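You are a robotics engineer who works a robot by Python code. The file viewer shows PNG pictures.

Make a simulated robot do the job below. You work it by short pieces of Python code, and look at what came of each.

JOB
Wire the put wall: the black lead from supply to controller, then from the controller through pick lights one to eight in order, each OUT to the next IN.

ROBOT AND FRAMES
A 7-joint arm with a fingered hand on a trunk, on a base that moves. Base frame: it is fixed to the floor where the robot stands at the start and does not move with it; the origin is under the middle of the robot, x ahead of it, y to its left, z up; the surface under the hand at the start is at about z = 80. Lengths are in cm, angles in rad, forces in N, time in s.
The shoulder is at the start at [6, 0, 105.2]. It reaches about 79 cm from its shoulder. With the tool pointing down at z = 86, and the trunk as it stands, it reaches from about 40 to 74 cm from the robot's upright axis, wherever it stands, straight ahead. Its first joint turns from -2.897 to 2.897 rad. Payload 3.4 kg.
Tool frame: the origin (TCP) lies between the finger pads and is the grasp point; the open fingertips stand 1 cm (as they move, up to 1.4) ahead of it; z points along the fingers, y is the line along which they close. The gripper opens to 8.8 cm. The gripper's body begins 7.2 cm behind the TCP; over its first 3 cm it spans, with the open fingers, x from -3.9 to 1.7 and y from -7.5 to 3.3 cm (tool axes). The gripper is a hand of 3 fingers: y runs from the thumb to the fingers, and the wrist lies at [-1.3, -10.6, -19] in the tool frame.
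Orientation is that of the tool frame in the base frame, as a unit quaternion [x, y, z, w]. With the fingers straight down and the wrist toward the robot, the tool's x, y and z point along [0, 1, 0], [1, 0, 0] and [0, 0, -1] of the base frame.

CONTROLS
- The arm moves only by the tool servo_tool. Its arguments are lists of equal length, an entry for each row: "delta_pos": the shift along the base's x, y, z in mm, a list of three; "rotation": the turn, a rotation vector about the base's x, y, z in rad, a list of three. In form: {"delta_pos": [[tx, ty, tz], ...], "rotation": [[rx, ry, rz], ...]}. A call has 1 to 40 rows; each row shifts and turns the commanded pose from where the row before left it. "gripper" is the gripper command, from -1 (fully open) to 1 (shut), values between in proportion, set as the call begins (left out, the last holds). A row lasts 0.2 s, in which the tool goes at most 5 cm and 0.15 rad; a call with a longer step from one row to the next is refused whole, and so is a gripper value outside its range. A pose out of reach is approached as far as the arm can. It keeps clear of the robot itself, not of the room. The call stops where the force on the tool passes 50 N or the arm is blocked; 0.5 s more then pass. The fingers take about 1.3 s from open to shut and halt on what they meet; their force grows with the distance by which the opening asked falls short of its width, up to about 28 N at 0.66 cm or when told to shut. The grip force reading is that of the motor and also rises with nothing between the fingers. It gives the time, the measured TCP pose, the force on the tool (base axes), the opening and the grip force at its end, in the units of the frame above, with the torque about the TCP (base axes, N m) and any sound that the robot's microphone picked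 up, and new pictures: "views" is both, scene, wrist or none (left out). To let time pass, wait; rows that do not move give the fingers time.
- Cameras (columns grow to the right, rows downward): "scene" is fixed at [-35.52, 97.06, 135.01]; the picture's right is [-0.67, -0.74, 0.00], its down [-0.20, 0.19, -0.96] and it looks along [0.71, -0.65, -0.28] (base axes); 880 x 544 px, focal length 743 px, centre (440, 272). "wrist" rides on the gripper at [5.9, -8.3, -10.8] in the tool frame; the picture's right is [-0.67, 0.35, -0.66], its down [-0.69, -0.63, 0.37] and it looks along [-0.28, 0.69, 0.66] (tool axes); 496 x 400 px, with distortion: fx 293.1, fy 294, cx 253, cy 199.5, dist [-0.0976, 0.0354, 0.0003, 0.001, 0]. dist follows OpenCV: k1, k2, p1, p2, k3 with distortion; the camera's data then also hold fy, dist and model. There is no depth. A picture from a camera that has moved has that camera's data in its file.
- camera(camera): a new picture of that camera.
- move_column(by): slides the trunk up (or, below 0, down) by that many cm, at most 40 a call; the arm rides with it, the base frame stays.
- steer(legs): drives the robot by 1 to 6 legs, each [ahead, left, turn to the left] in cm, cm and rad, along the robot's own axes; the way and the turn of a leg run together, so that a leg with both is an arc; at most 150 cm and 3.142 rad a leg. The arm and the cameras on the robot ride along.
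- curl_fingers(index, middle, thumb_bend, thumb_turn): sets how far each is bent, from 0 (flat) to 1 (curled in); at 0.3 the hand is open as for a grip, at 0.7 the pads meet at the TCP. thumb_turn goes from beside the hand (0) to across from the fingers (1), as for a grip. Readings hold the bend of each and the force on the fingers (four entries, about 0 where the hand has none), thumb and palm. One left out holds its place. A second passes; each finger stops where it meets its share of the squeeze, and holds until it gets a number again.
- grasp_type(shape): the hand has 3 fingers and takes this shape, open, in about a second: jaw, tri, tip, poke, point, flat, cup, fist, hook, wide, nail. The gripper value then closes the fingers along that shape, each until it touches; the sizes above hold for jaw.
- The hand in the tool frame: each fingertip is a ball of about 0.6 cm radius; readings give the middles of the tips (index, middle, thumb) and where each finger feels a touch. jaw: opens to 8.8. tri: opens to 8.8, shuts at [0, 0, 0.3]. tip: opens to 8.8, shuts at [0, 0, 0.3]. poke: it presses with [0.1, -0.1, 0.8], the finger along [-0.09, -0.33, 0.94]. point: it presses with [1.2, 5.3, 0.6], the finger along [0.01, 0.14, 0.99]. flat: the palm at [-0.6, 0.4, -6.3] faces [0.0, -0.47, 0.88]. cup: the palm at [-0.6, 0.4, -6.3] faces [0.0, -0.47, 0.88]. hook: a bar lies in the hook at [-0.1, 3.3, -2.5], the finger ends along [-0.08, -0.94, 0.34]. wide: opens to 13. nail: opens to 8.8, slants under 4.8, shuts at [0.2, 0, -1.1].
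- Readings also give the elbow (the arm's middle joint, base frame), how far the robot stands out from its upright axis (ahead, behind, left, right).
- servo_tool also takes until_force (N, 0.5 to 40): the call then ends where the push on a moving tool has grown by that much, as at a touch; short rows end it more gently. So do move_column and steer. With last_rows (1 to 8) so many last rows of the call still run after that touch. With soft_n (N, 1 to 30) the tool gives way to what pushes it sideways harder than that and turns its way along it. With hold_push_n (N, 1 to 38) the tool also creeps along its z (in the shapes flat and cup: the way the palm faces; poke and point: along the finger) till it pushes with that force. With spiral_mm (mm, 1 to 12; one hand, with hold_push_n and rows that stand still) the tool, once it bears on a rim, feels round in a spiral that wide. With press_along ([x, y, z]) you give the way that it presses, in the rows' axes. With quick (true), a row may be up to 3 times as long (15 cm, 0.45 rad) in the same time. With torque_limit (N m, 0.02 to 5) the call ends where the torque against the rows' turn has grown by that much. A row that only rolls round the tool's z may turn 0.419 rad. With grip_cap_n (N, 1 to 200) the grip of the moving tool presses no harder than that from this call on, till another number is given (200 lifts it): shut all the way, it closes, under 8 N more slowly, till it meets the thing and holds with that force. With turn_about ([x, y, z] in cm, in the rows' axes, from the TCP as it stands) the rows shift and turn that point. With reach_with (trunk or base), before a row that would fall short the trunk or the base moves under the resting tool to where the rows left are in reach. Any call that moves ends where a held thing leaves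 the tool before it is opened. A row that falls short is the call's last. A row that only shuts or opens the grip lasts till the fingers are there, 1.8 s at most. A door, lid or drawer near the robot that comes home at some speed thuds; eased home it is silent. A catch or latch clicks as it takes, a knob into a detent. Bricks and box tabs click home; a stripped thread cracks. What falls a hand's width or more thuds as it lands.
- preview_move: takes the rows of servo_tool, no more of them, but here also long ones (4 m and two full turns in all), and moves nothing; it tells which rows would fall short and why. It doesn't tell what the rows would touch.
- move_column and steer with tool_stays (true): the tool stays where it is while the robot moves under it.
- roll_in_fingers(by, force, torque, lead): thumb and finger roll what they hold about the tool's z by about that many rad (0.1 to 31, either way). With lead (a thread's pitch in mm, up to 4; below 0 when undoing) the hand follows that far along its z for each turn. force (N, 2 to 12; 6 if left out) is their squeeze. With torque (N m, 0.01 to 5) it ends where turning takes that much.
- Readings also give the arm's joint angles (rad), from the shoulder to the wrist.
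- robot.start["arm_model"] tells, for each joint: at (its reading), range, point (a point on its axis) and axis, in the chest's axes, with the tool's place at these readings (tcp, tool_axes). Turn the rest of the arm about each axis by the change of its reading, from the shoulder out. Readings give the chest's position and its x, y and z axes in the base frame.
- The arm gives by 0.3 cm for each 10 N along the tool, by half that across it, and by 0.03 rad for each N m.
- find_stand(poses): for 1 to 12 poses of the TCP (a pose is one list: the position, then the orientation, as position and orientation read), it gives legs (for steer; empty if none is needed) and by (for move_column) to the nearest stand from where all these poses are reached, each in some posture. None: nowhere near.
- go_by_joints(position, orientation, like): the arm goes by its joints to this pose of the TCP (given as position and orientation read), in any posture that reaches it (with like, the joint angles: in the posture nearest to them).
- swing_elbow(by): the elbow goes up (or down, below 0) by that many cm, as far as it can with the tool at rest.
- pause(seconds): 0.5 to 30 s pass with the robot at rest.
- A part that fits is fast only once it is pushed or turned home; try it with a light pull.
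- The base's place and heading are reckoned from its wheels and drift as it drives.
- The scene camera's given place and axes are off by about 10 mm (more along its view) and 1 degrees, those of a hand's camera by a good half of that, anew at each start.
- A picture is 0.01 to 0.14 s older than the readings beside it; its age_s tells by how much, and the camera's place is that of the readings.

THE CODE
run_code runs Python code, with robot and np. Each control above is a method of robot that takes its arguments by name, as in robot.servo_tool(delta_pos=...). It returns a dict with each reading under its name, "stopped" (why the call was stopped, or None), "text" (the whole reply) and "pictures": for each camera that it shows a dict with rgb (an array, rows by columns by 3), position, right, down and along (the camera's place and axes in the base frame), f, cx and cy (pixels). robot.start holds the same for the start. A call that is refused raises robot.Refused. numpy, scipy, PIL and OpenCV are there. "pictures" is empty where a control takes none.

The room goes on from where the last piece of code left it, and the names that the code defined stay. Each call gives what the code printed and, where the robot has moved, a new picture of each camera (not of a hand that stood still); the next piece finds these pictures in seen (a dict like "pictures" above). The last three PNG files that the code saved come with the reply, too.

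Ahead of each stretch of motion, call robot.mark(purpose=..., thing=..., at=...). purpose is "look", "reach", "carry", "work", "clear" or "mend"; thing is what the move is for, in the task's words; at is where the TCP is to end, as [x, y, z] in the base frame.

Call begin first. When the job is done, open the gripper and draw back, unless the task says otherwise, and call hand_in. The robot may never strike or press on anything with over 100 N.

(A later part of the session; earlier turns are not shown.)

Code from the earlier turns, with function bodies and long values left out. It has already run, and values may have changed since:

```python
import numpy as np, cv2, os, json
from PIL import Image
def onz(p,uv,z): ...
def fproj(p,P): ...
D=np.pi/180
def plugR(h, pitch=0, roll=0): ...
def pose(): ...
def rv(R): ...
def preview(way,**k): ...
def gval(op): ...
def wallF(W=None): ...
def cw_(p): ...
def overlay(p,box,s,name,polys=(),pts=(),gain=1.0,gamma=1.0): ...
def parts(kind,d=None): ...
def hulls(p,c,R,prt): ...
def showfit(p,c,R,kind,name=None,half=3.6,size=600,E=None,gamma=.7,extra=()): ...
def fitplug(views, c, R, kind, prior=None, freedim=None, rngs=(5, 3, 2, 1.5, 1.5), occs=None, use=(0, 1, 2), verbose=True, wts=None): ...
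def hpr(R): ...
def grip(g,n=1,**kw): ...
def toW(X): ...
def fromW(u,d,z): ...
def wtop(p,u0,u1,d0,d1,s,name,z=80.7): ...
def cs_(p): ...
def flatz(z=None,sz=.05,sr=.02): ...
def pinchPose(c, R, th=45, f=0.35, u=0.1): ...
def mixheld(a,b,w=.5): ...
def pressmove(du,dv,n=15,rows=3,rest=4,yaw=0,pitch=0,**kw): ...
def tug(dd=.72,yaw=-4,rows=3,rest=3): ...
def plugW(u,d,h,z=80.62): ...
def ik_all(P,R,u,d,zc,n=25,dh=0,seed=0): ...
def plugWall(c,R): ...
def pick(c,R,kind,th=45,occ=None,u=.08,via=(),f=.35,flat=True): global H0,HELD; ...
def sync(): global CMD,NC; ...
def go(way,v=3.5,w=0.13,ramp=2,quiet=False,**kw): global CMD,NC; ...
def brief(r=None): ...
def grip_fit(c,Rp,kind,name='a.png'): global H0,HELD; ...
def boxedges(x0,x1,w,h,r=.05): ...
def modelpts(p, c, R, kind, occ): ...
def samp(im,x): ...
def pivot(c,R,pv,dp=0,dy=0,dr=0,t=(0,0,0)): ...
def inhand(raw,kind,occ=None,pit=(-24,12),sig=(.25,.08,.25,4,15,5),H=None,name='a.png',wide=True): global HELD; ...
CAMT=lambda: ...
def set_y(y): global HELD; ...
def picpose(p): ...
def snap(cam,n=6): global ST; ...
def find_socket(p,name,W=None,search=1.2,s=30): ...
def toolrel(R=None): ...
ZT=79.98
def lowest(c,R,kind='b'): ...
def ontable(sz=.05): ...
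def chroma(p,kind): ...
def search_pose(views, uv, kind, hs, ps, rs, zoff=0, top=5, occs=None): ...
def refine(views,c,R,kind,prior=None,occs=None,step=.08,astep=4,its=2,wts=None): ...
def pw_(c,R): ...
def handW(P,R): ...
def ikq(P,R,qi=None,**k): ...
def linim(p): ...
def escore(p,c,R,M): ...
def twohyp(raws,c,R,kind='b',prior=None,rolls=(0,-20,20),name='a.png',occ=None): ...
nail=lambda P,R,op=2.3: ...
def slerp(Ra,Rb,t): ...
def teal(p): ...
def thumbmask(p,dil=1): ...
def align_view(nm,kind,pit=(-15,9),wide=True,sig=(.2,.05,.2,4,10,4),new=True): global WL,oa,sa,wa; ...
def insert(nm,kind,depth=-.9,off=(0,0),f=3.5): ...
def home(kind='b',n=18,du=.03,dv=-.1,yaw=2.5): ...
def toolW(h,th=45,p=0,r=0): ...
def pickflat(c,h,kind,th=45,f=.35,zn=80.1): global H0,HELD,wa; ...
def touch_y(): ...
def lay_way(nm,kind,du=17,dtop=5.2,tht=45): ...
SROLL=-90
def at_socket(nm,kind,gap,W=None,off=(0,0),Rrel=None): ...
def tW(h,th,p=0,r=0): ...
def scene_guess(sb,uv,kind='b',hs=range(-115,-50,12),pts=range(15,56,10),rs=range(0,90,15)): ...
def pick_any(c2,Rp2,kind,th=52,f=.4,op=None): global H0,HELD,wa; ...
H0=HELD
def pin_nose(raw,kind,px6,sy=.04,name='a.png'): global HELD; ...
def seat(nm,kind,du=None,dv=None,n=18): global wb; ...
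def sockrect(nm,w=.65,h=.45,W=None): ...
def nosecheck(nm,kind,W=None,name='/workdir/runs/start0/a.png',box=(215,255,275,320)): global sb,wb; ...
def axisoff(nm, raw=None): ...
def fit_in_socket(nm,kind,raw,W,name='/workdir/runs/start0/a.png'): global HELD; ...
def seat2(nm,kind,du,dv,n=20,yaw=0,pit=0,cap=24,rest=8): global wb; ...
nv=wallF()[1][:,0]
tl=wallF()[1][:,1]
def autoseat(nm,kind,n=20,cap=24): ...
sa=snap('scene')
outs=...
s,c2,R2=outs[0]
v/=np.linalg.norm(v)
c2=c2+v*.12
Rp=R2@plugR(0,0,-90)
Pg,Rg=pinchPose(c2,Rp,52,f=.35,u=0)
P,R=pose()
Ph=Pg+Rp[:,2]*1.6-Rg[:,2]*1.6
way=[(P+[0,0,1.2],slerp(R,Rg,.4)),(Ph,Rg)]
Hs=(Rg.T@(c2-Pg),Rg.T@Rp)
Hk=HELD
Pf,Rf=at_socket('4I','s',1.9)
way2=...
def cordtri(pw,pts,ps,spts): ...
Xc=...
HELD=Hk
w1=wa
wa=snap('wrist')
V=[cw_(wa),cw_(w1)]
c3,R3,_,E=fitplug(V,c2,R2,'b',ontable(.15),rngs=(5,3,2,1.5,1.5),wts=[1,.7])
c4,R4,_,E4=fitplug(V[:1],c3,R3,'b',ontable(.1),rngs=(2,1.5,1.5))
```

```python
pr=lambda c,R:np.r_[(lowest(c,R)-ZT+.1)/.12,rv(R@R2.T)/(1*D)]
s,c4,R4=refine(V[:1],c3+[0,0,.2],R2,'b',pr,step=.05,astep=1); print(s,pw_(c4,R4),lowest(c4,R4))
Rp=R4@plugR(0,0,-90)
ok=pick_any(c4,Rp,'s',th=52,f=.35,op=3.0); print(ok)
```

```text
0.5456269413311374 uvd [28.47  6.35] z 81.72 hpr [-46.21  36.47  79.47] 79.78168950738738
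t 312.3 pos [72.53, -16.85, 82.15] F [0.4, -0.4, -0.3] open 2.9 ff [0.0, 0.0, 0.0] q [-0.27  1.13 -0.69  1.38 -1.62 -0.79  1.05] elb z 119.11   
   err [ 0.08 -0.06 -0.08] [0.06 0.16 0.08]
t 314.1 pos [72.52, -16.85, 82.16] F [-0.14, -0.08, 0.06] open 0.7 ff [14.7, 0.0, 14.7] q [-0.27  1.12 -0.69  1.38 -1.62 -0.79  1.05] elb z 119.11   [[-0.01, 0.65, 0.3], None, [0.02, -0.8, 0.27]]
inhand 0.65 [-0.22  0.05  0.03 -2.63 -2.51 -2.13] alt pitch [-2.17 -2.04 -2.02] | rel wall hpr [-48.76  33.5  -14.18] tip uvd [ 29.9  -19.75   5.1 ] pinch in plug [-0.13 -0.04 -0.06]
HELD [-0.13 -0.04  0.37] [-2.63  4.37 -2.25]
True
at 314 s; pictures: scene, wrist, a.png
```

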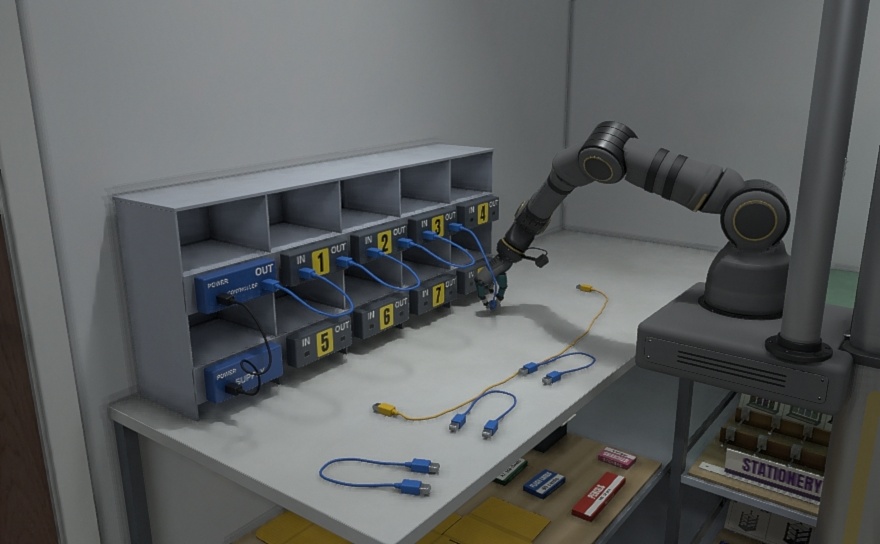

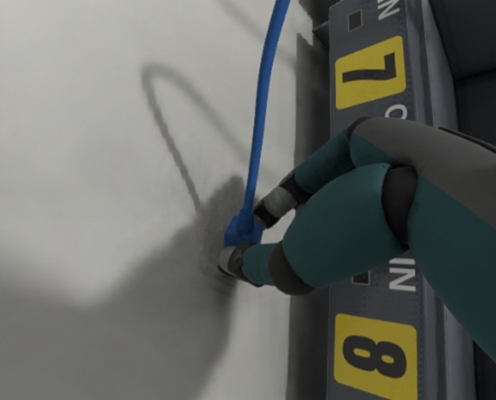

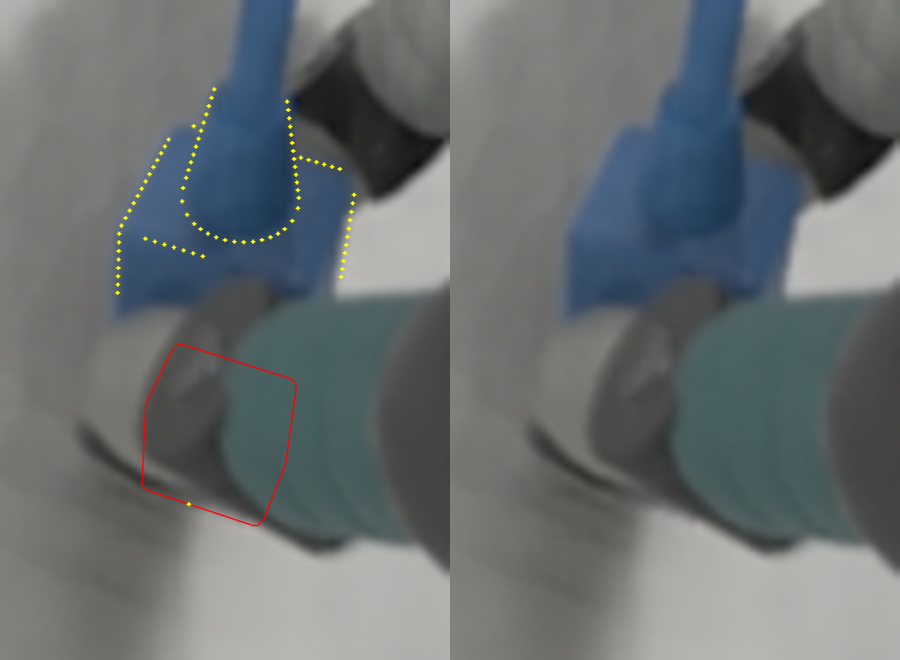

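```python
P,R=pose(); Pf,Rf=at_socket('4I','s',1.9)
way2=[(P+[0,0,3.5]-nv*1.5,R),(fromW(30.5,11.5,91),slerp(R,Rf,.35)),(fromW(30.5,10.5,98),slerp(R,Rf,.8)),(Pf-nv*1.5,Rf),(Pf,Rf)]
o=preview(way2,v=2.6,w=.12,ramp=3)
if 'every row' in o['text']:
    robot.mark(purpose='carry',thing='blue lead, free plug to 4 IN',at=Pf.tolist())
    o=go(way2,v=2.6,w=.12,ramp=3)
    if touch_y() is not None:
        set_y(touch_y()); align_view('4I','s',pit=(-12,12),sig=(.2,.05,.2,3,10,4))
```

```text
21 rows; every row is in reach
fingertips at the last pose, as now bent (base frame): [[74.7, -17.9, 99.6], [70.8, -14.8, 101.0], [74.8, -17.9, 101.6]]
t 318.9 pos [74.5, -17.54, 100.37] F [0.1, -0.1, 0.6] open 0.6 ff [15.0, 0.0, 14.7] q [-0.98  1.1  -1.23  1.65 -2.46 -0.4   0.53] elb z 121.16   [[0.12, 0.49, 0.33], None, [0.13, -0.81, 0.32]]
   err [-0.    0.05  0.11] [ 0.12 -0.14 -0.22]
w4I 4I 4O 8O 4tl 4tr 4bl 4br
CW [-0.01  0.71  0.35] [-0.21  0.42 -0.2 ] WALL [ 73.53  12.13 100.25] 11.05
  w4I 7 mean [-0.52  0.8 ] chi 0.92
local shift u,v,d [ 0.01 -0.07 -0.02]
inhand 0.61 [ 0.16  0.   -0.02 -4.59 -0.27 -0.77] alt pitch [-0.23 -0.31 -0.28] | rel wall hpr [  0.05  -4.92 -90.65] tip uvd [29.45  0.3   1.87] pinch in plug [-0.13 -0.01 -0.07]
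at 319 s; pictures: scene, wrist, a.png
```

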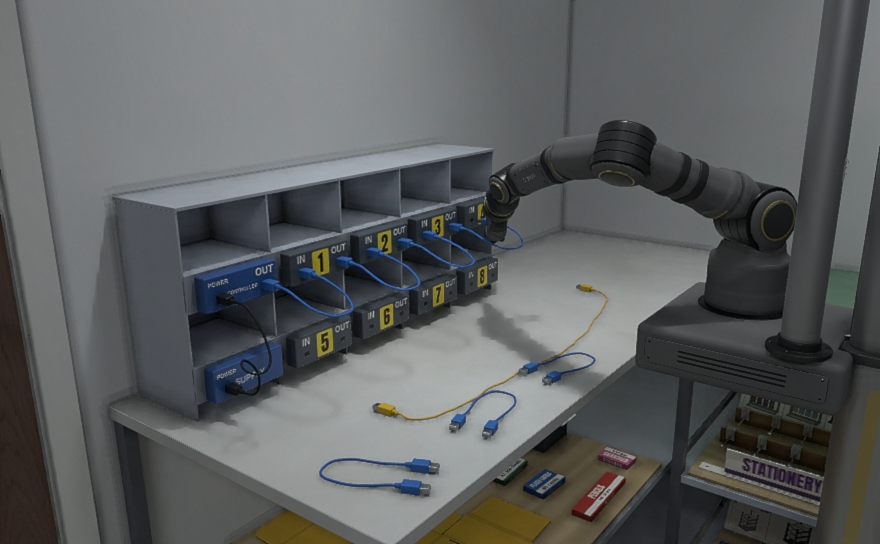

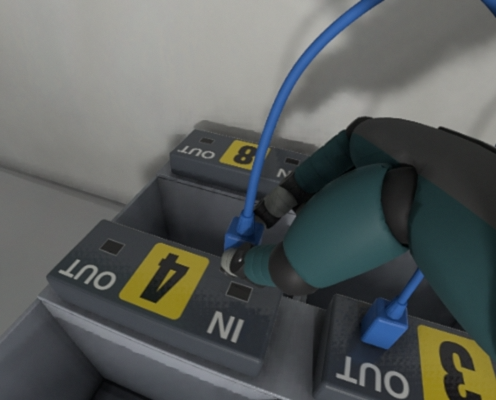

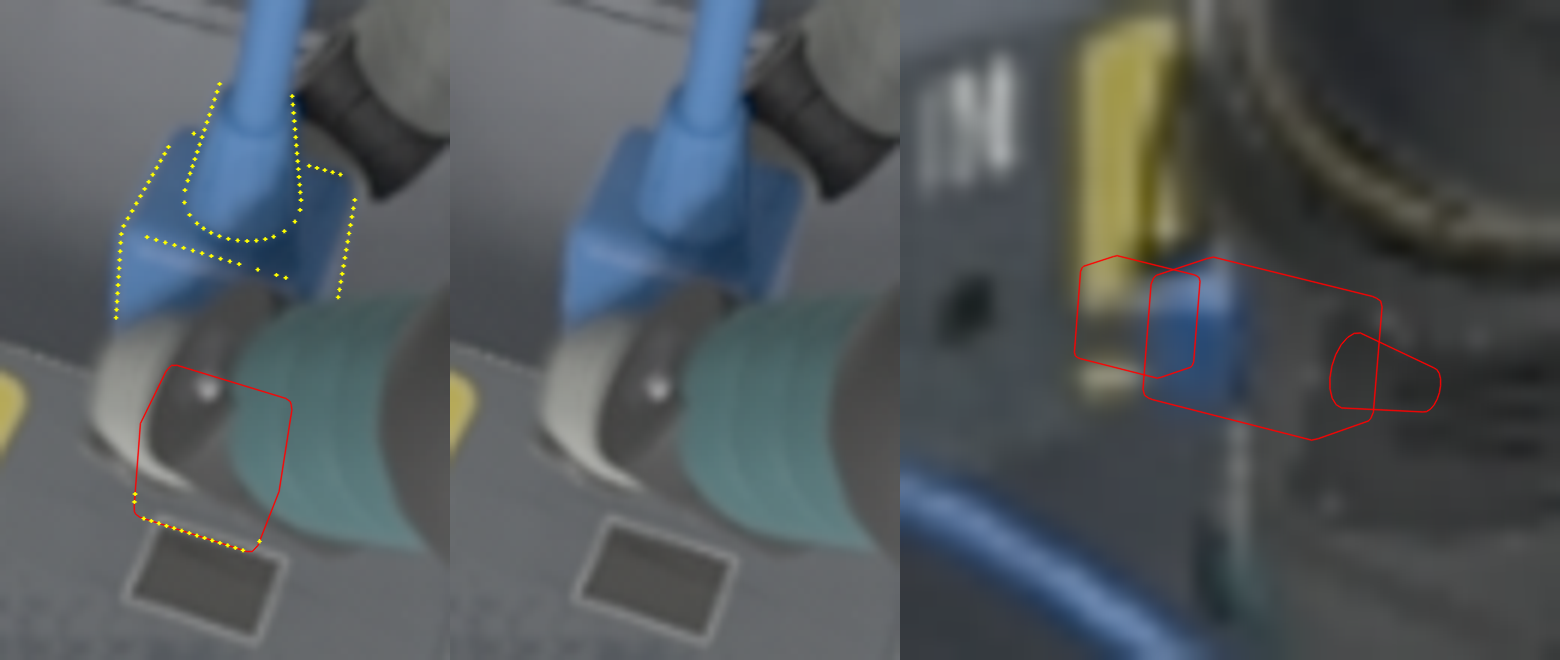

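```python
def enh(raw,box,s=12,lo=None,hi=None):
    im=raw['f32'][box[1]:box[3],box[0]:box[2]]; lo=np.percentile(im,2) if lo is None else lo; hi=np.percentile(im,97) if hi is None else hi
    return cv2.resize(np.clip((im-lo)/(hi-lo)*255,0,255).astype(np.uint8),None,fx=s,fy=s,interpolation=cv2.INTER_CUBIC)
Hbad=HELD
occ=thumbmask(wa,3).copy(); occ[272:,:]=True
HELD=H0; set_y(touch_y())
c,Q=inhand(wa,'s',occ=occ,pit=(-9,9),wide=True,sig=(.15,.04,.15,3,8,3),name='/workdir/runs/start0/a.png')
Image.fromarray(enh(wa,(215,255,270,305),14,50,130)).save('/workdir/runs/start0/b.png')
```

```text
inhand 0.62 [ 0.09  0.   -0.04 -2.28  1.61 -0.73] alt pitch [1.45 1.53 1.59] | rel wall hpr [ -1.82  -2.61 -90.51] tip uvd [29.55  0.2   1.93] pinch in plug [-0.06 -0.   -0.06]
at 319 s; pictures: a.png, b.png
```

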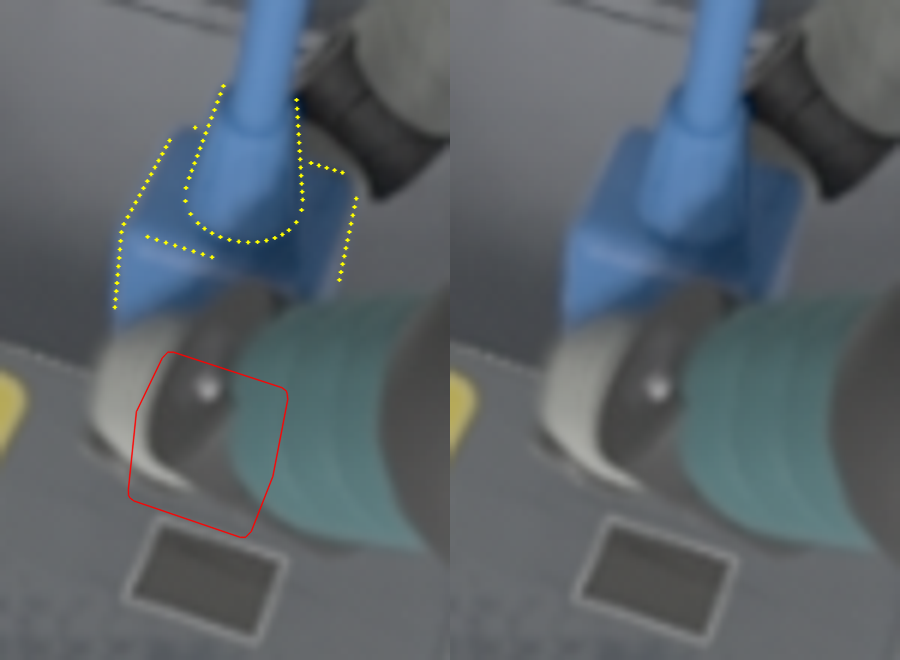

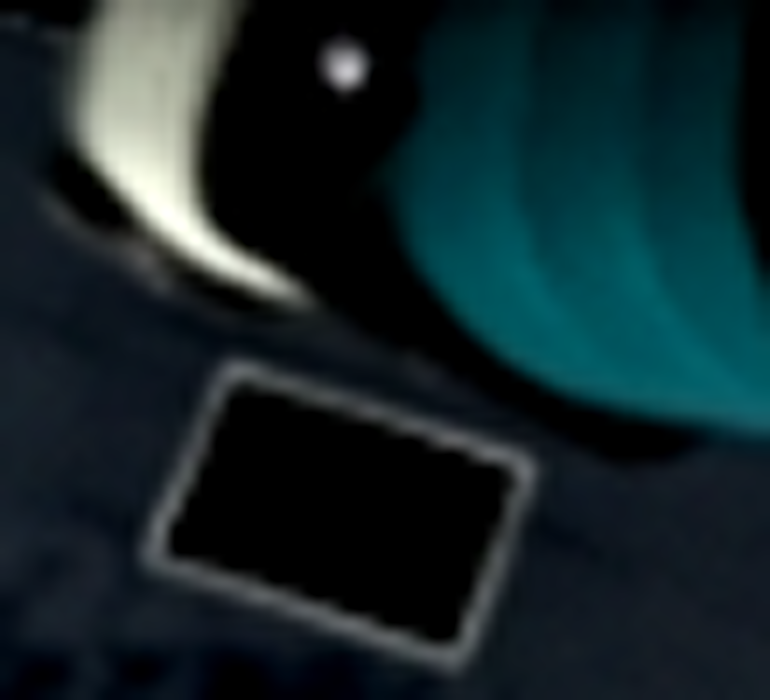

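```python
c,Q=pin_nose(wa,'s',(193,501),name='/workdir/runs/start0/a.png')
ps=cs_(sa); u=fproj(ps,c); b=(u[0]-17,u[1]-12,u[0]+11,u[1]+12)
im1=overlay(sa,b,24,None,[(h[0],(255,0,0)) for h in hulls(ps,c,Q,parts('s'))]+[(fproj(ps,sockrect('4I')),(0,255,0))],gamma=.6); im2=overlay(sa,b,24,None,gamma=.6)
Image.fromarray(np.concatenate([im1,im2],1)).save('/workdir/runs/start0/b.png')
```

```text
pinned 0.60 hpr [ -1.99   0.42 -90.41] tip [29.55  0.03  1.96] res [-0.08  0.13]
at 319 s; pictures: a.png, b.png
```

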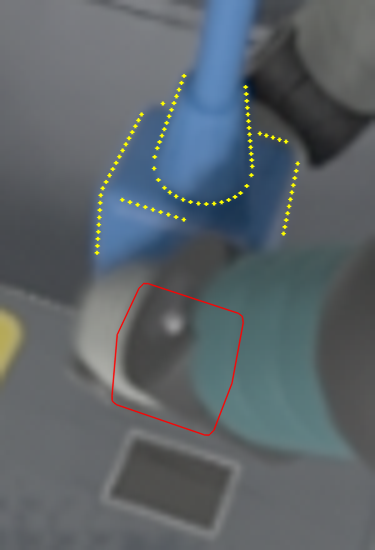

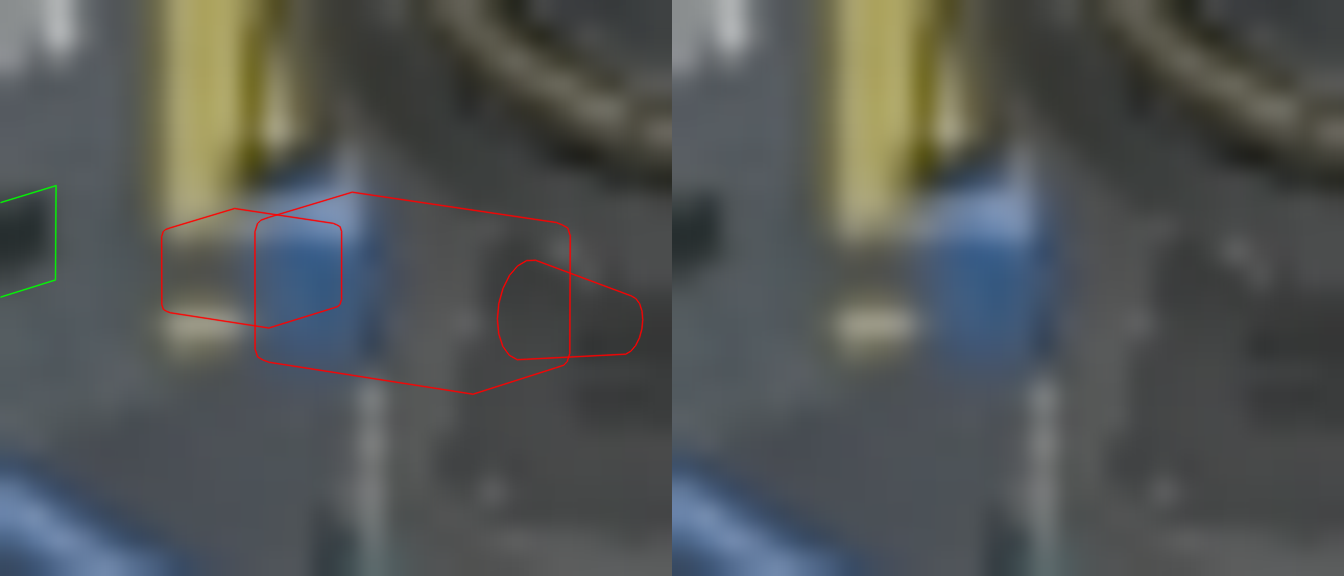

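```python
o=insert('4I','s'); nosecheck('4I','s')
```

```text
t 321.2 pos [76.93, -17.19, 100.2] F [1.8, 0.4, 0.1] open 0.6 ff [14.7, 0.1, 14.8] q [-0.9   1.12 -1.19  1.55 -2.44 -0.4   0.49] elb z 120.36 STOP stopped in row 7: the force on the tool changed by as much as was aske  [[0.01, 0.58, 0.24], None, [0.09, -0.74, 0.32]]
   err [-0.46 -0.15  0.13] [-0.37  0.08  0.23]
tip [29.55  0.05 -0.44] F [-0.05  0.1  -1.84]
tip [29.52  0.08 -0.41] hpr [  0.11   0.06 -90.24]
at 321 s; pictures: scene, wrist, a.png
```

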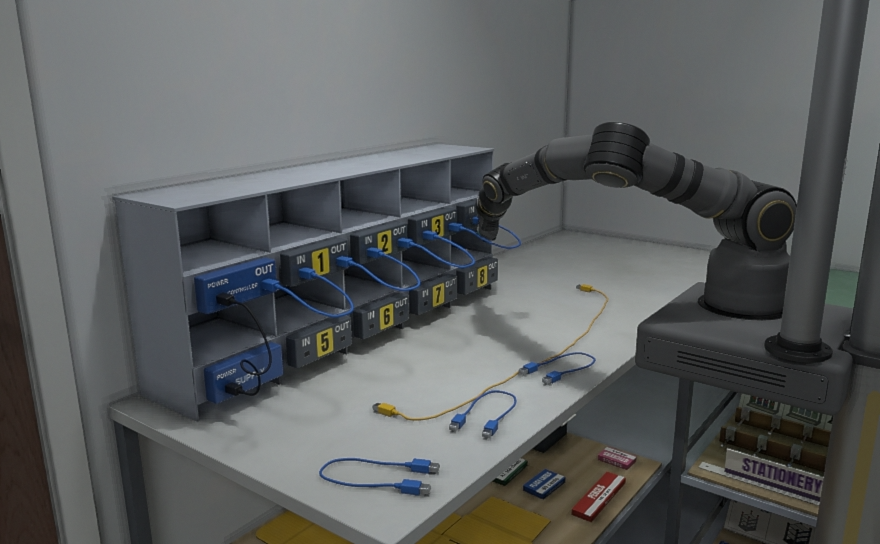

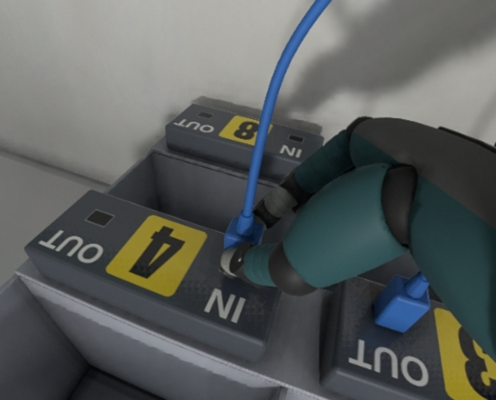

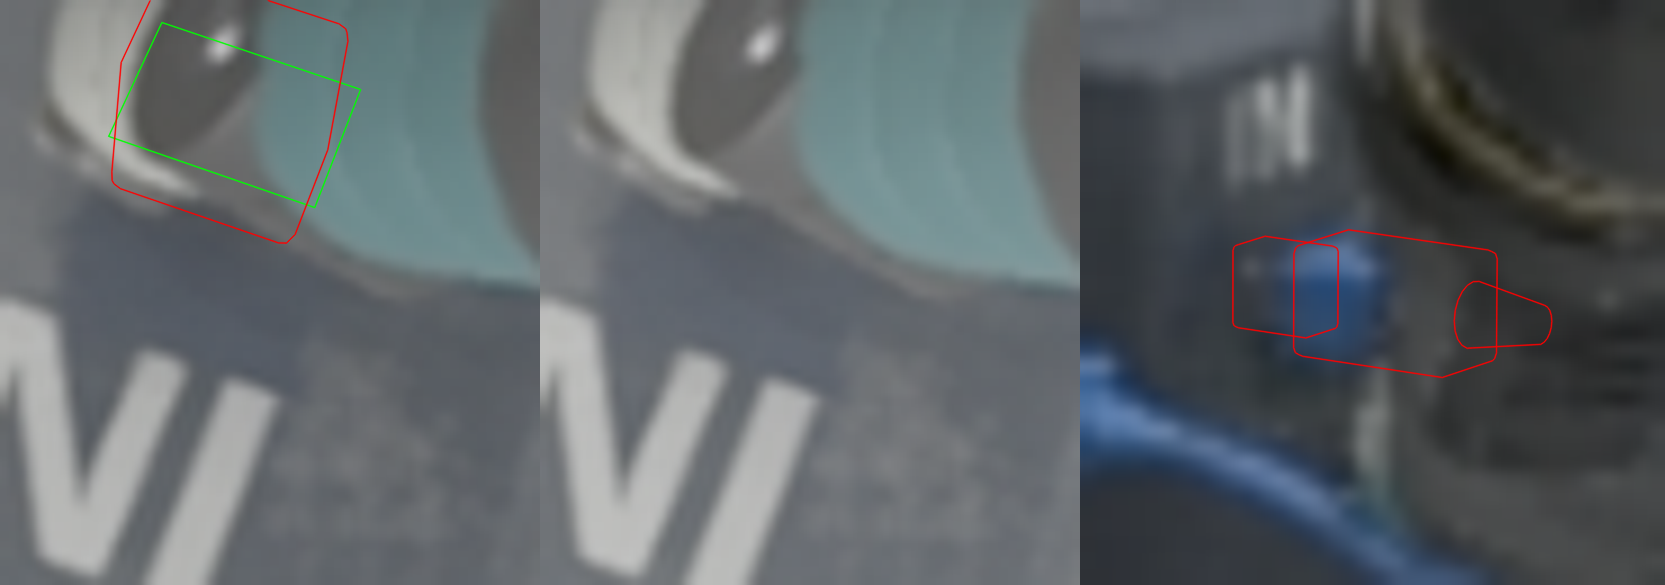

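```python
ok=seat2('4I','s',0.0,-.03,21,yaw=0,pit=1.2,cap=25)
```

```text
t 323.8 pos [77.95, -16.95, 100.21] F [-16.44, -1.65, 0.93] open 0.54 ff [26.8, 0.1, 28.6] q [-0.85  1.16 -1.19  1.45 -2.45 -0.47  0.5 ] elb z 119.63  HEARD snap [[0.11, 0.63, 0.37], None, [0.27, -0.72, 0.18]]
tip [29.53 -0.   -1.49] F [-1.53  0.93 16.45] end 20.386044736197327
t 325.0 pos [77.58, -17.11, 100.13] F [2.15, 1.44, 0.91] open 0.5 ff [24.6, 0.0, 25.3] q [-0.88  1.14 -1.19  1.5  -2.44 -0.43  0.49] elb z 120.02   [[0.12, 0.68, 0.38], None, [0.08, -0.76, 0.21]]
pull [-1.    0.91 -2.39]
at 325 s; pictures: scene, wrist
```

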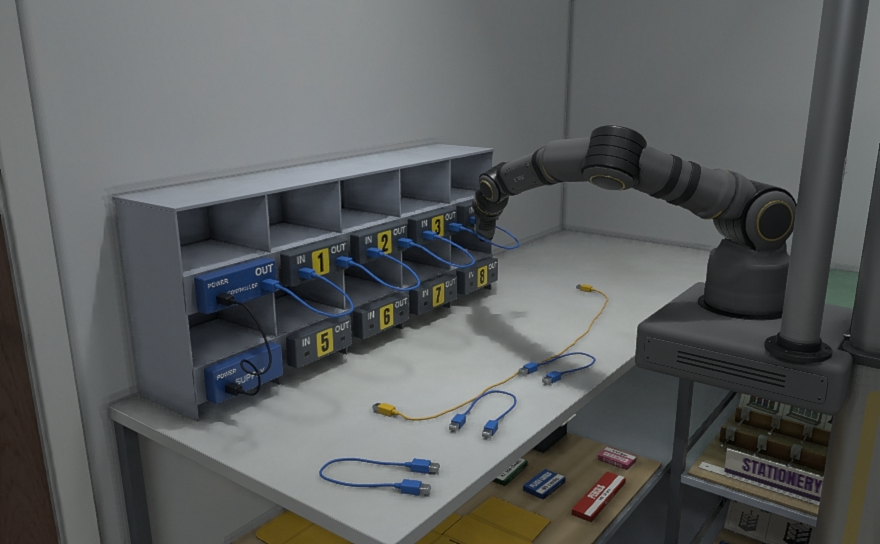

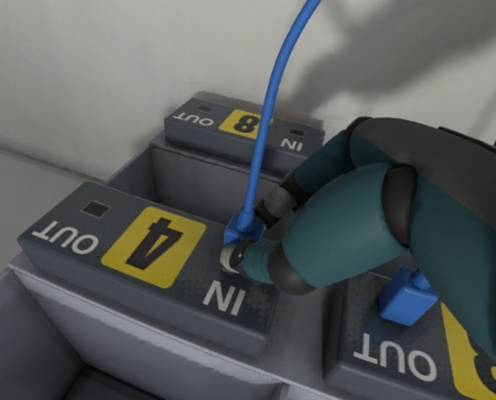

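```python
sb=snap('scene'); ps=cs_(sb); outs=[]
for h in range(-30,31,10):
    c=onz(ps,np.array([585.5,288.]),80.66); R=wallF()[1]@plugR(h); outs.append(refine([ps],c,R,'y',flatz(z=80.66)))
outs.sort(key=lambda a:-a[0])
for s,c,R in outs[:4]: print(round(s,3),pw_(c,R))
cY,RY=outs[0][1:]
Image.fromarray(np.concatenate([showfit(ps,c,R,'y',size=400,half=4) for s,c,R in outs[:3]],1)).save('/workdir/runs/start0/a.png')
wtop(ps,-30,70,0,45,12,'/workdir/runs/start0/b.png',z=80.3)
hY=hpr(wallF()[1].T@RY)[0]
Pg,Rg=pinchPose(cY,wallF()[1]@plugR(hY),45); handW(Pg,Rg)
P,R=pose()
way=[(P+tl*2.3-nv*1.4,R),(P+tl*2.3-nv*4.3+[0,0,6],R),(fromW(35,16,106),slerp(R,Rg,.4)),(fromW(48,19,95),slerp(R,Rg,.9)),(Pg+[0,0,3]-Rg[:,2]*.8,Rg)]
o=preview(way+[(Pg,Rg)],v=3.3,ramp=3)
```

```text
0.917 uvd [54.89 16.48] z 80.65 hpr [-8.23  0.03 -0.08]
0.917 uvd [54.83 16.5 ] z 80.67 hpr [-8.72  0.01  0.12]
0.915 uvd [54.94 16.45] z 80.65 hpr [-8.76 -0.14 -0.02]
0.914 uvd [54.88 16.69] z 80.68 hpr [ 2.48 -0.47  0.21]
{'index': [52.6, 16.5, 80.8], 'thumb': [57.1, 17.2, 80.8], 'knuckle': [51.2, 20.8, 85.2], 'palm': [56.1, 22.2, 87.3], 'flange': [59.9, 26.4, 91.4], 'wrist': [63.5, 31.0, 95.3], 'cam': [62.6, 30.5, 85.1], 'thumbbase': [59.0, 20.5, 83.8]}
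22 rows; every row is in reach
fingertips at the last pose, as now bent (base frame): [[67.3, -44.0, 80.7], [64.2, -45.3, 85.0], [67.3, -46.0, 80.8]]
at 325 s; pictures: scene, wrist, a.png, b.png
```

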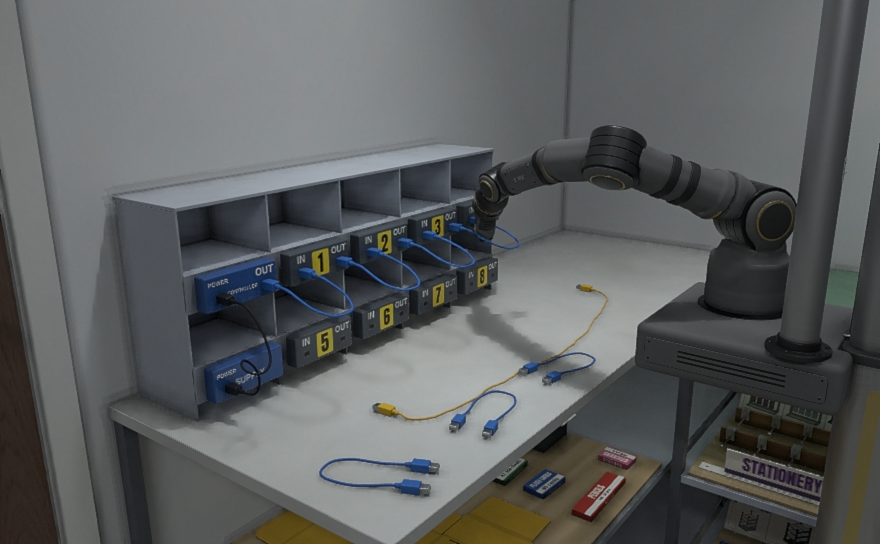

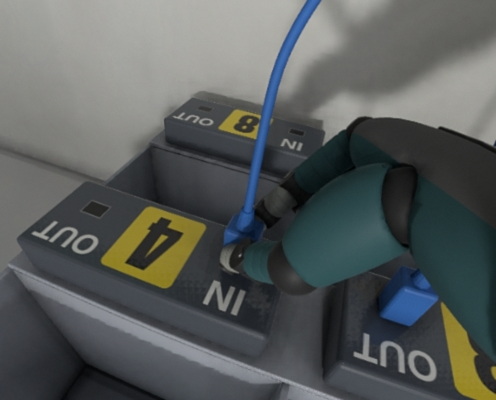

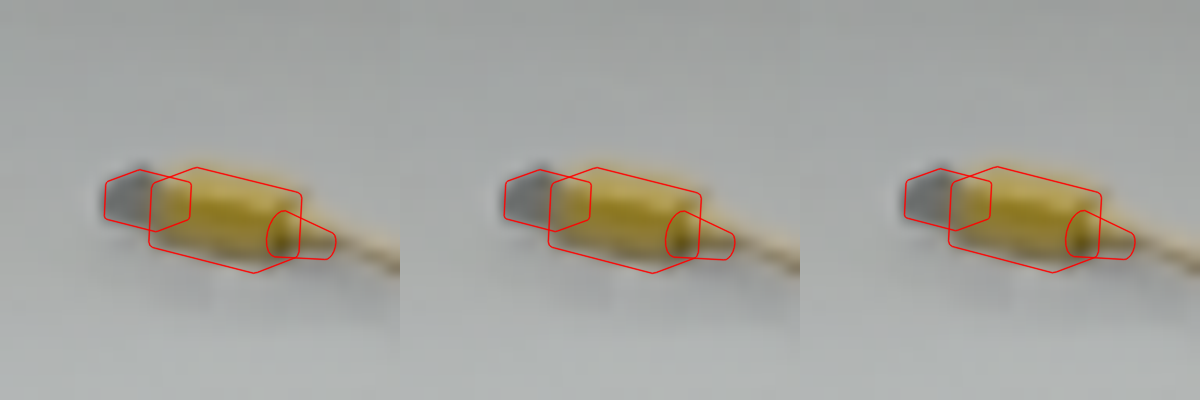

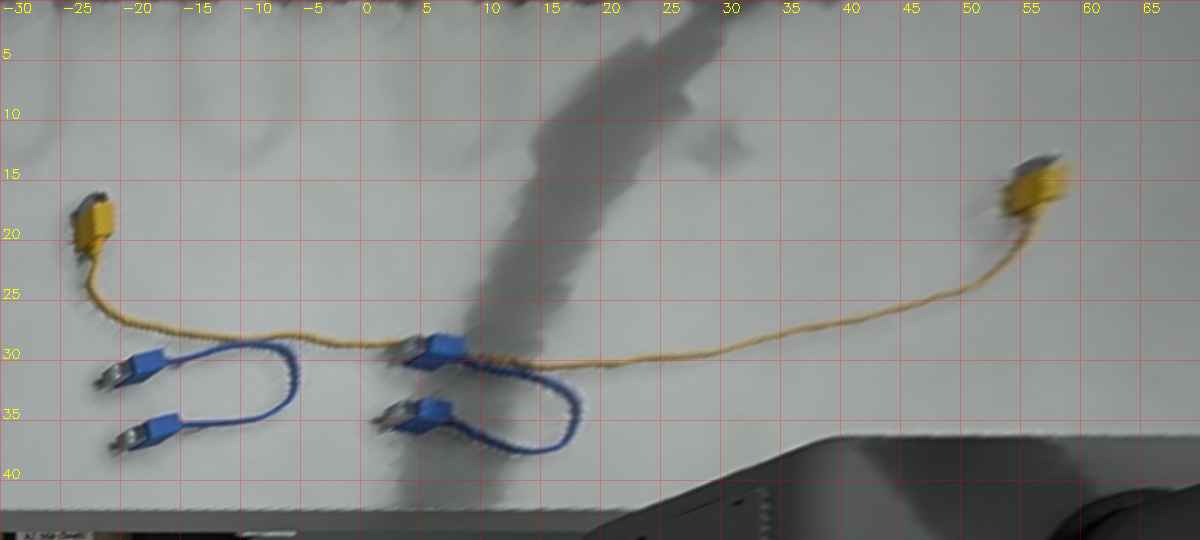

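```python
robot.mark(purpose='clear',thing='plug in 4 IN',at=way[1][0].tolist())
grip(gval(3.3),grip_cap_n=15); sync()
P,R=pose()
Pg,Rg=pinchPose(cY,wallF()[1]@plugR(-6),45)
way=[(P+tl*2.3-nv*1.4,R),(P+tl*2.3-nv*4.3+[0,0,6],R),(fromW(35,16,106.5),slerp(R,Rg,.4)),(fromW(48,19,95),slerp(R,Rg,.9)),(Pg+[0,0,3]-Rg[:,2]*.8,Rg)]
robot.mark(purpose='reach',thing='yellow lead for 4 OUT to 5 IN, right plug',at=Pg.tolist())
o=go(way,v=3.3,ramp=2.5)
wa=snap('wrist')
c,R=cY,wallF()[1]@plugR(-6)
s,c,R=max((refine([cw_(wa)],c+a*nv+b*tl,R,'y',flatz(z=80.66),its=1) for a in(-.5,0,.5) for b in(-.5,0,.5)),key=lambda x:x[0])
c,R,_,E=fitplug([cw_(wa)],c,R,'y',flatz(z=80.66)); print(pw_(c,R))
showfit(cw_(wa),c,R,'y','/workdir/runs/start0/a.png',E=E[0])
```

```text
t 326.4 pos [77.41, -17.12, 100.21] F [0.69, 0.99, 0.42] open 3.22 ff [0.0, 0.0, 0.0] q [-0.88  1.14 -1.19  1.51 -2.44 -0.43  0.49] elb z 120.15   
t 330.9 pos [66.67, -45.02, 84.51] F [0.4, 0.1, -0.1] open 3.29 ff [0.1, 0.1, 0.1] q [ 0.58  1.29 -0.63  1.11 -1.52 -1.53 -0.19] elb z 114.57   
   err [-0.06 -0.02 -0.04] [ 0.2  -0.06 -0.13]
plug [ 68.09 -45.23  80.58] h,p,r [ 8.07  0.01 -0.8 ] n [101] med [np.float64(0.13)] sd [0.04 0.04 0.03] [0.67 0.26 0.32] 
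uvd [55.26 16.33] z 80.58 hpr [-2.98  0.01 -0.8 ]
at 331 s; pictures: scene, wrist, a.png
```

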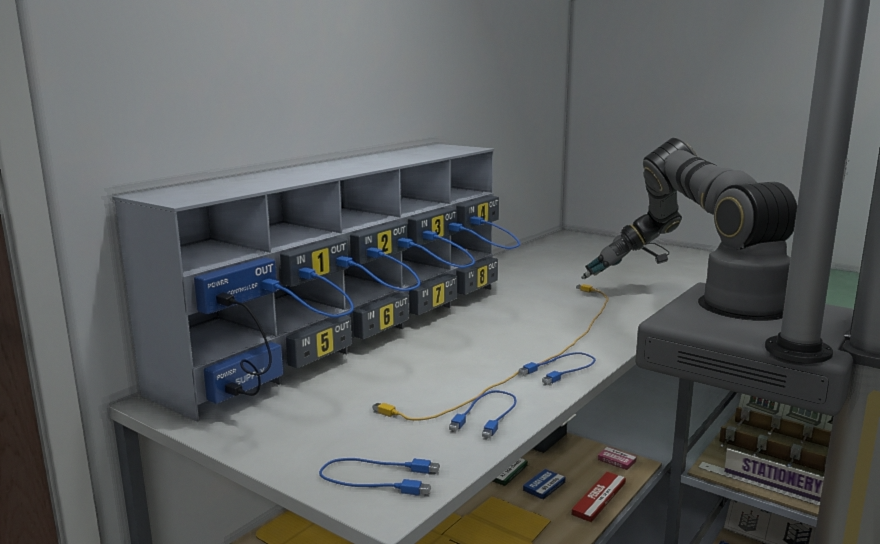

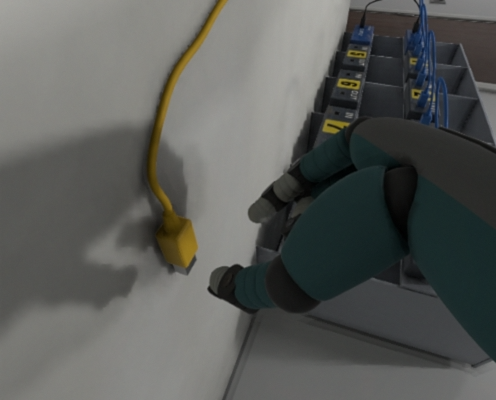

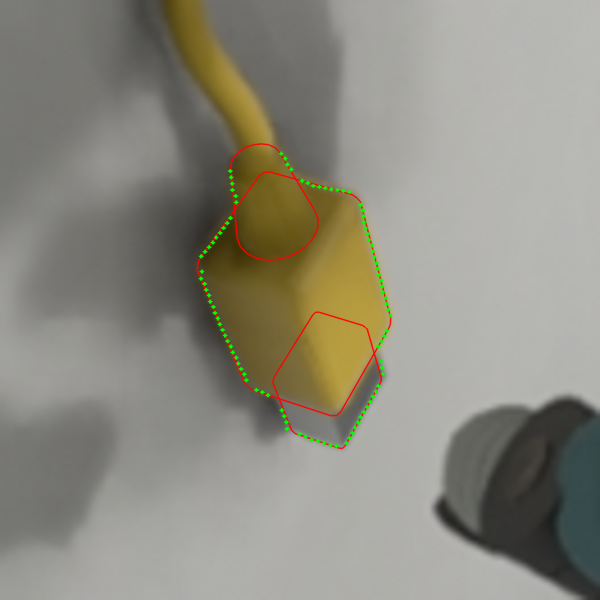

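```python
c[2]=80.66
o=pickflat(c,-3,'y',f=.3)
P,R=pose(); Pf,Rf=at_socket('4O','y',1.9)
way=[(P+[0,0,4],R),(fromW(50,13,93),slerp(R,Rf,.5)),(fromW(42,8.5,99.5),Rf),(Pf-nv*1.2,Rf),(Pf,Rf)]
o=preview(way+[at_socket('4O','y',-1.5)],v=3,ramp=3)
```

```text
t 333.8 pos [67.62, -45.17, 81.02] F [-0.5, -0.5, -0.2] open 3.29 ff [0.0, 0.1, 0.1] q [ 0.65  1.45 -0.61  0.88 -1.52 -1.53 -0.15] elb z 110.53   
   err [ 0.05  0.14 -0.01] [ 0.23 -0.1  -0.51]
t 335.5 pos [67.59, -45.36, 81.12] F [-0.02, -0.1, 0.21] open 1.01 ff [14.7, 0.0, 14.7] q [ 0.65  1.45 -0.61  0.88 -1.52 -1.53 -0.15] elb z 110.43   [[-0.02, 0.46, 0.29], None, [0.02, -1.14, 0.19]]
inhand 0.62 [ 0.1  -0.02 -0.15  1.22 -0.42 -1.83] alt pitch [-0.49 -0.54 -0.54] | rel wall hpr [-1.78 -0.42 -1.83] tip uvd [ 55.29 -19.72  13.77] pinch in plug [-0.38  0.01  0.22]
HELD [-0.11 -0.04  0.73] [ 1.77 -0.26 -2.03]
15 rows; every row is in reach
fingertips at the last pose, as now bent (base frame): [[79.3, -25.2, 100.5], [76.8, -26.8, 104.5], [79.8, -27.4, 100.6]]
at 336 s; pictures: scene, wrist, a.png
```

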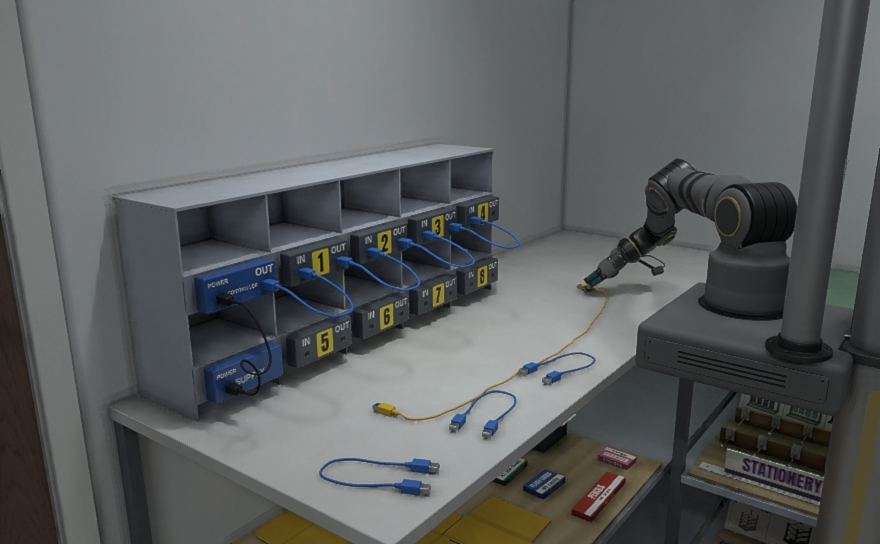

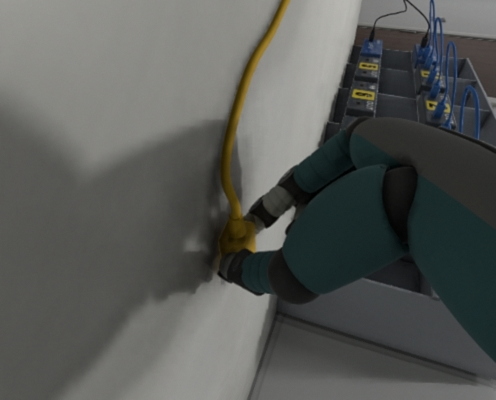

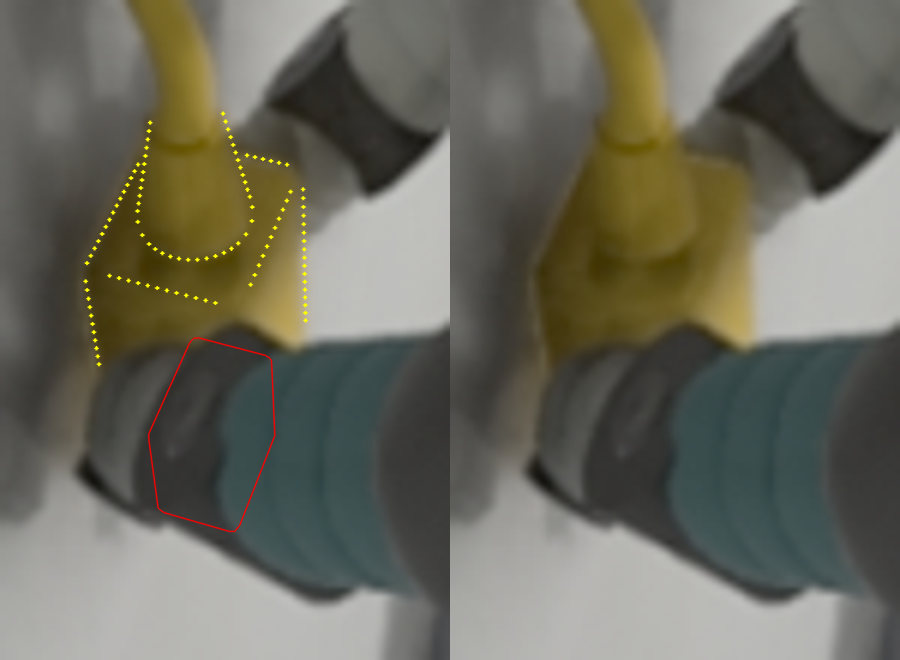

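```python
set_y(touch_y()); Pf,Rf=at_socket('4O','y',1.9)
way=[(P+[0,0,4],R),(fromW(50,13,93),slerp(R,Rf,.5)),(fromW(42,8.5,99.5),Rf),(Pf-nv*1.2,Rf),(Pf,Rf)]
robot.mark(purpose='carry',thing='yellow lead, plug to 4 OUT',at=Pf.tolist())
o=go(way,v=3,ramp=3)
if touch_y() is not None:
    set_y(touch_y()); align_view('4O','y',pit=(-12,9),sig=(.2,.05,.2,3,10,4))
```

```text
t 338.7 pos [76.38, -26.14, 100.63] F [0.1, 0.4, -0.5] open 0.92 ff [14.7, 0.0, 14.8] q [ 0.16  0.93 -0.64  1.19 -1.58 -1.39  0.23] elb z 123.76   [[0.17, 0.51, 0.3], None, [0.18, -1.08, 0.3]]
   err [-0.02  0.05  0.07] [-0.17  0.07 -0.21]
w4O 4O 5I 6O 7I 7O 8I 8O 6tl 6tr 6bl 6br 8tl 8tr 8bl 8br
CW [-0.01  0.71  0.35] [-0.21  0.43 -0.2 ] WALL [ 73.52  12.14 100.25] 11.09
  w4O 15 mean [0.39 0.29] chi 1.47
local shift u,v,d [-0.02 -0.04 -0.03]
inhand 0.67 [-0.01 -0.03 -0.08  0.57  0.46  3.04] alt pitch [0.59 0.8  0.59] | rel wall hpr [0.25 0.39 2.89] tip uvd [38.34 -0.13  1.81] pinch in plug [-0.03  0.03  0.19]
at 339 s; pictures: scene, wrist, a.png
```

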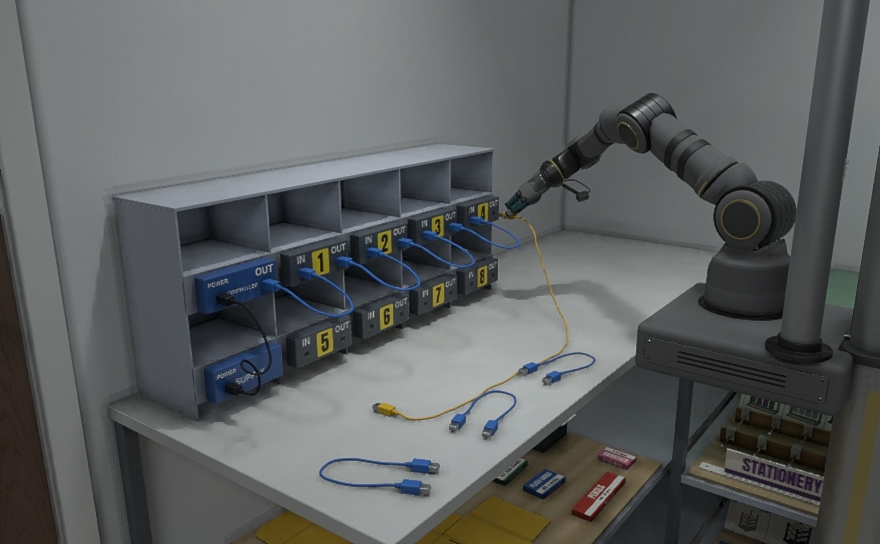

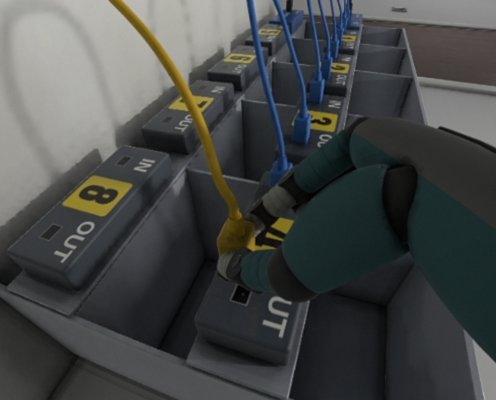

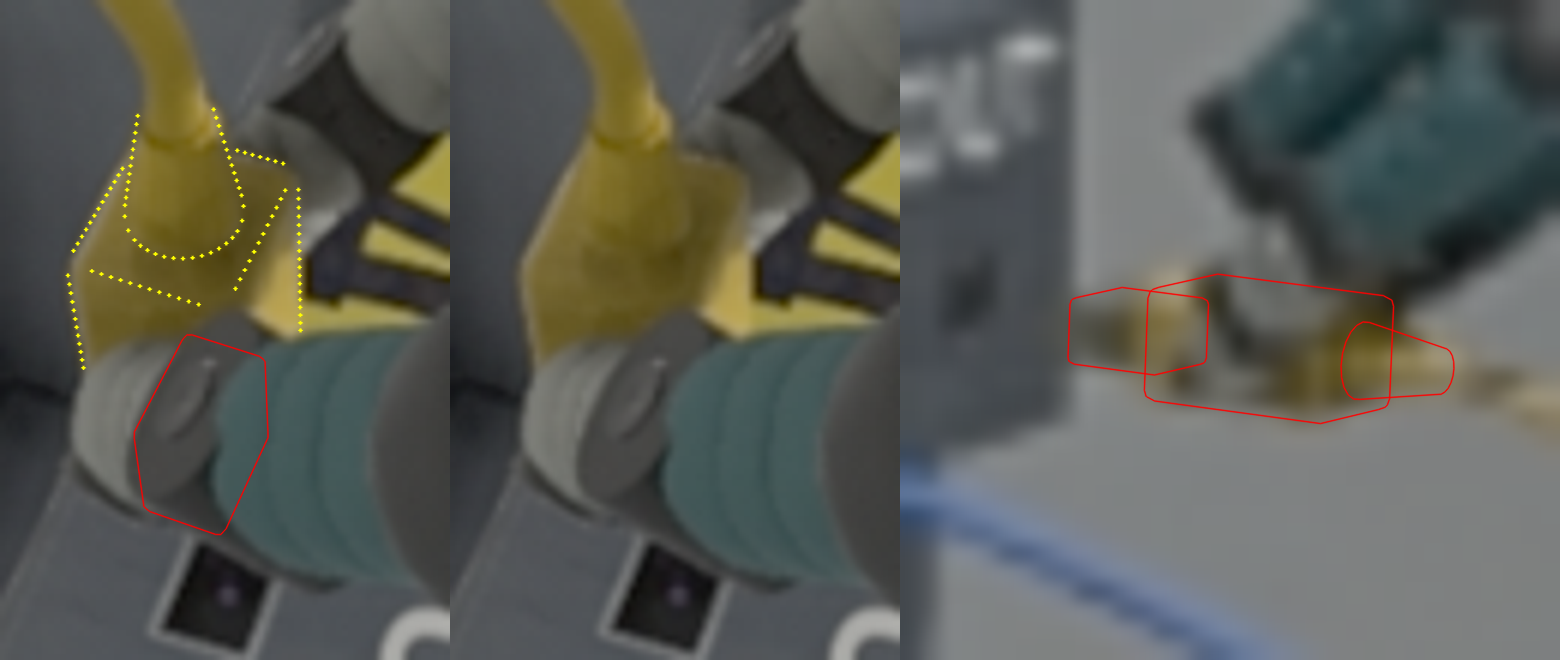

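```python
a=enh(wa,(212,262,267,307),14,25,95)
P,Rt=pose(); c,Q=P+Rt@HELD[0],Rt@HELD[1]; ps=cs_(sa); u=fproj(ps,c); b=(u[0]-20,u[1]-12,u[0]+12,u[1]+12)
im1=overlay(sa,b,26.25,None,[(h[0],(255,0,0)) for h in hulls(ps,c,Q,parts('b'))]+[(fproj(ps,sockrect('4O')),(0,255,0))],gamma=.7)
Image.fromarray(np.concatenate([a,cv2.resize(im1,(840,630))],1)).save('/workdir/runs/start0/b.png')
```

```text
at 339 s; pictures: b.png
```

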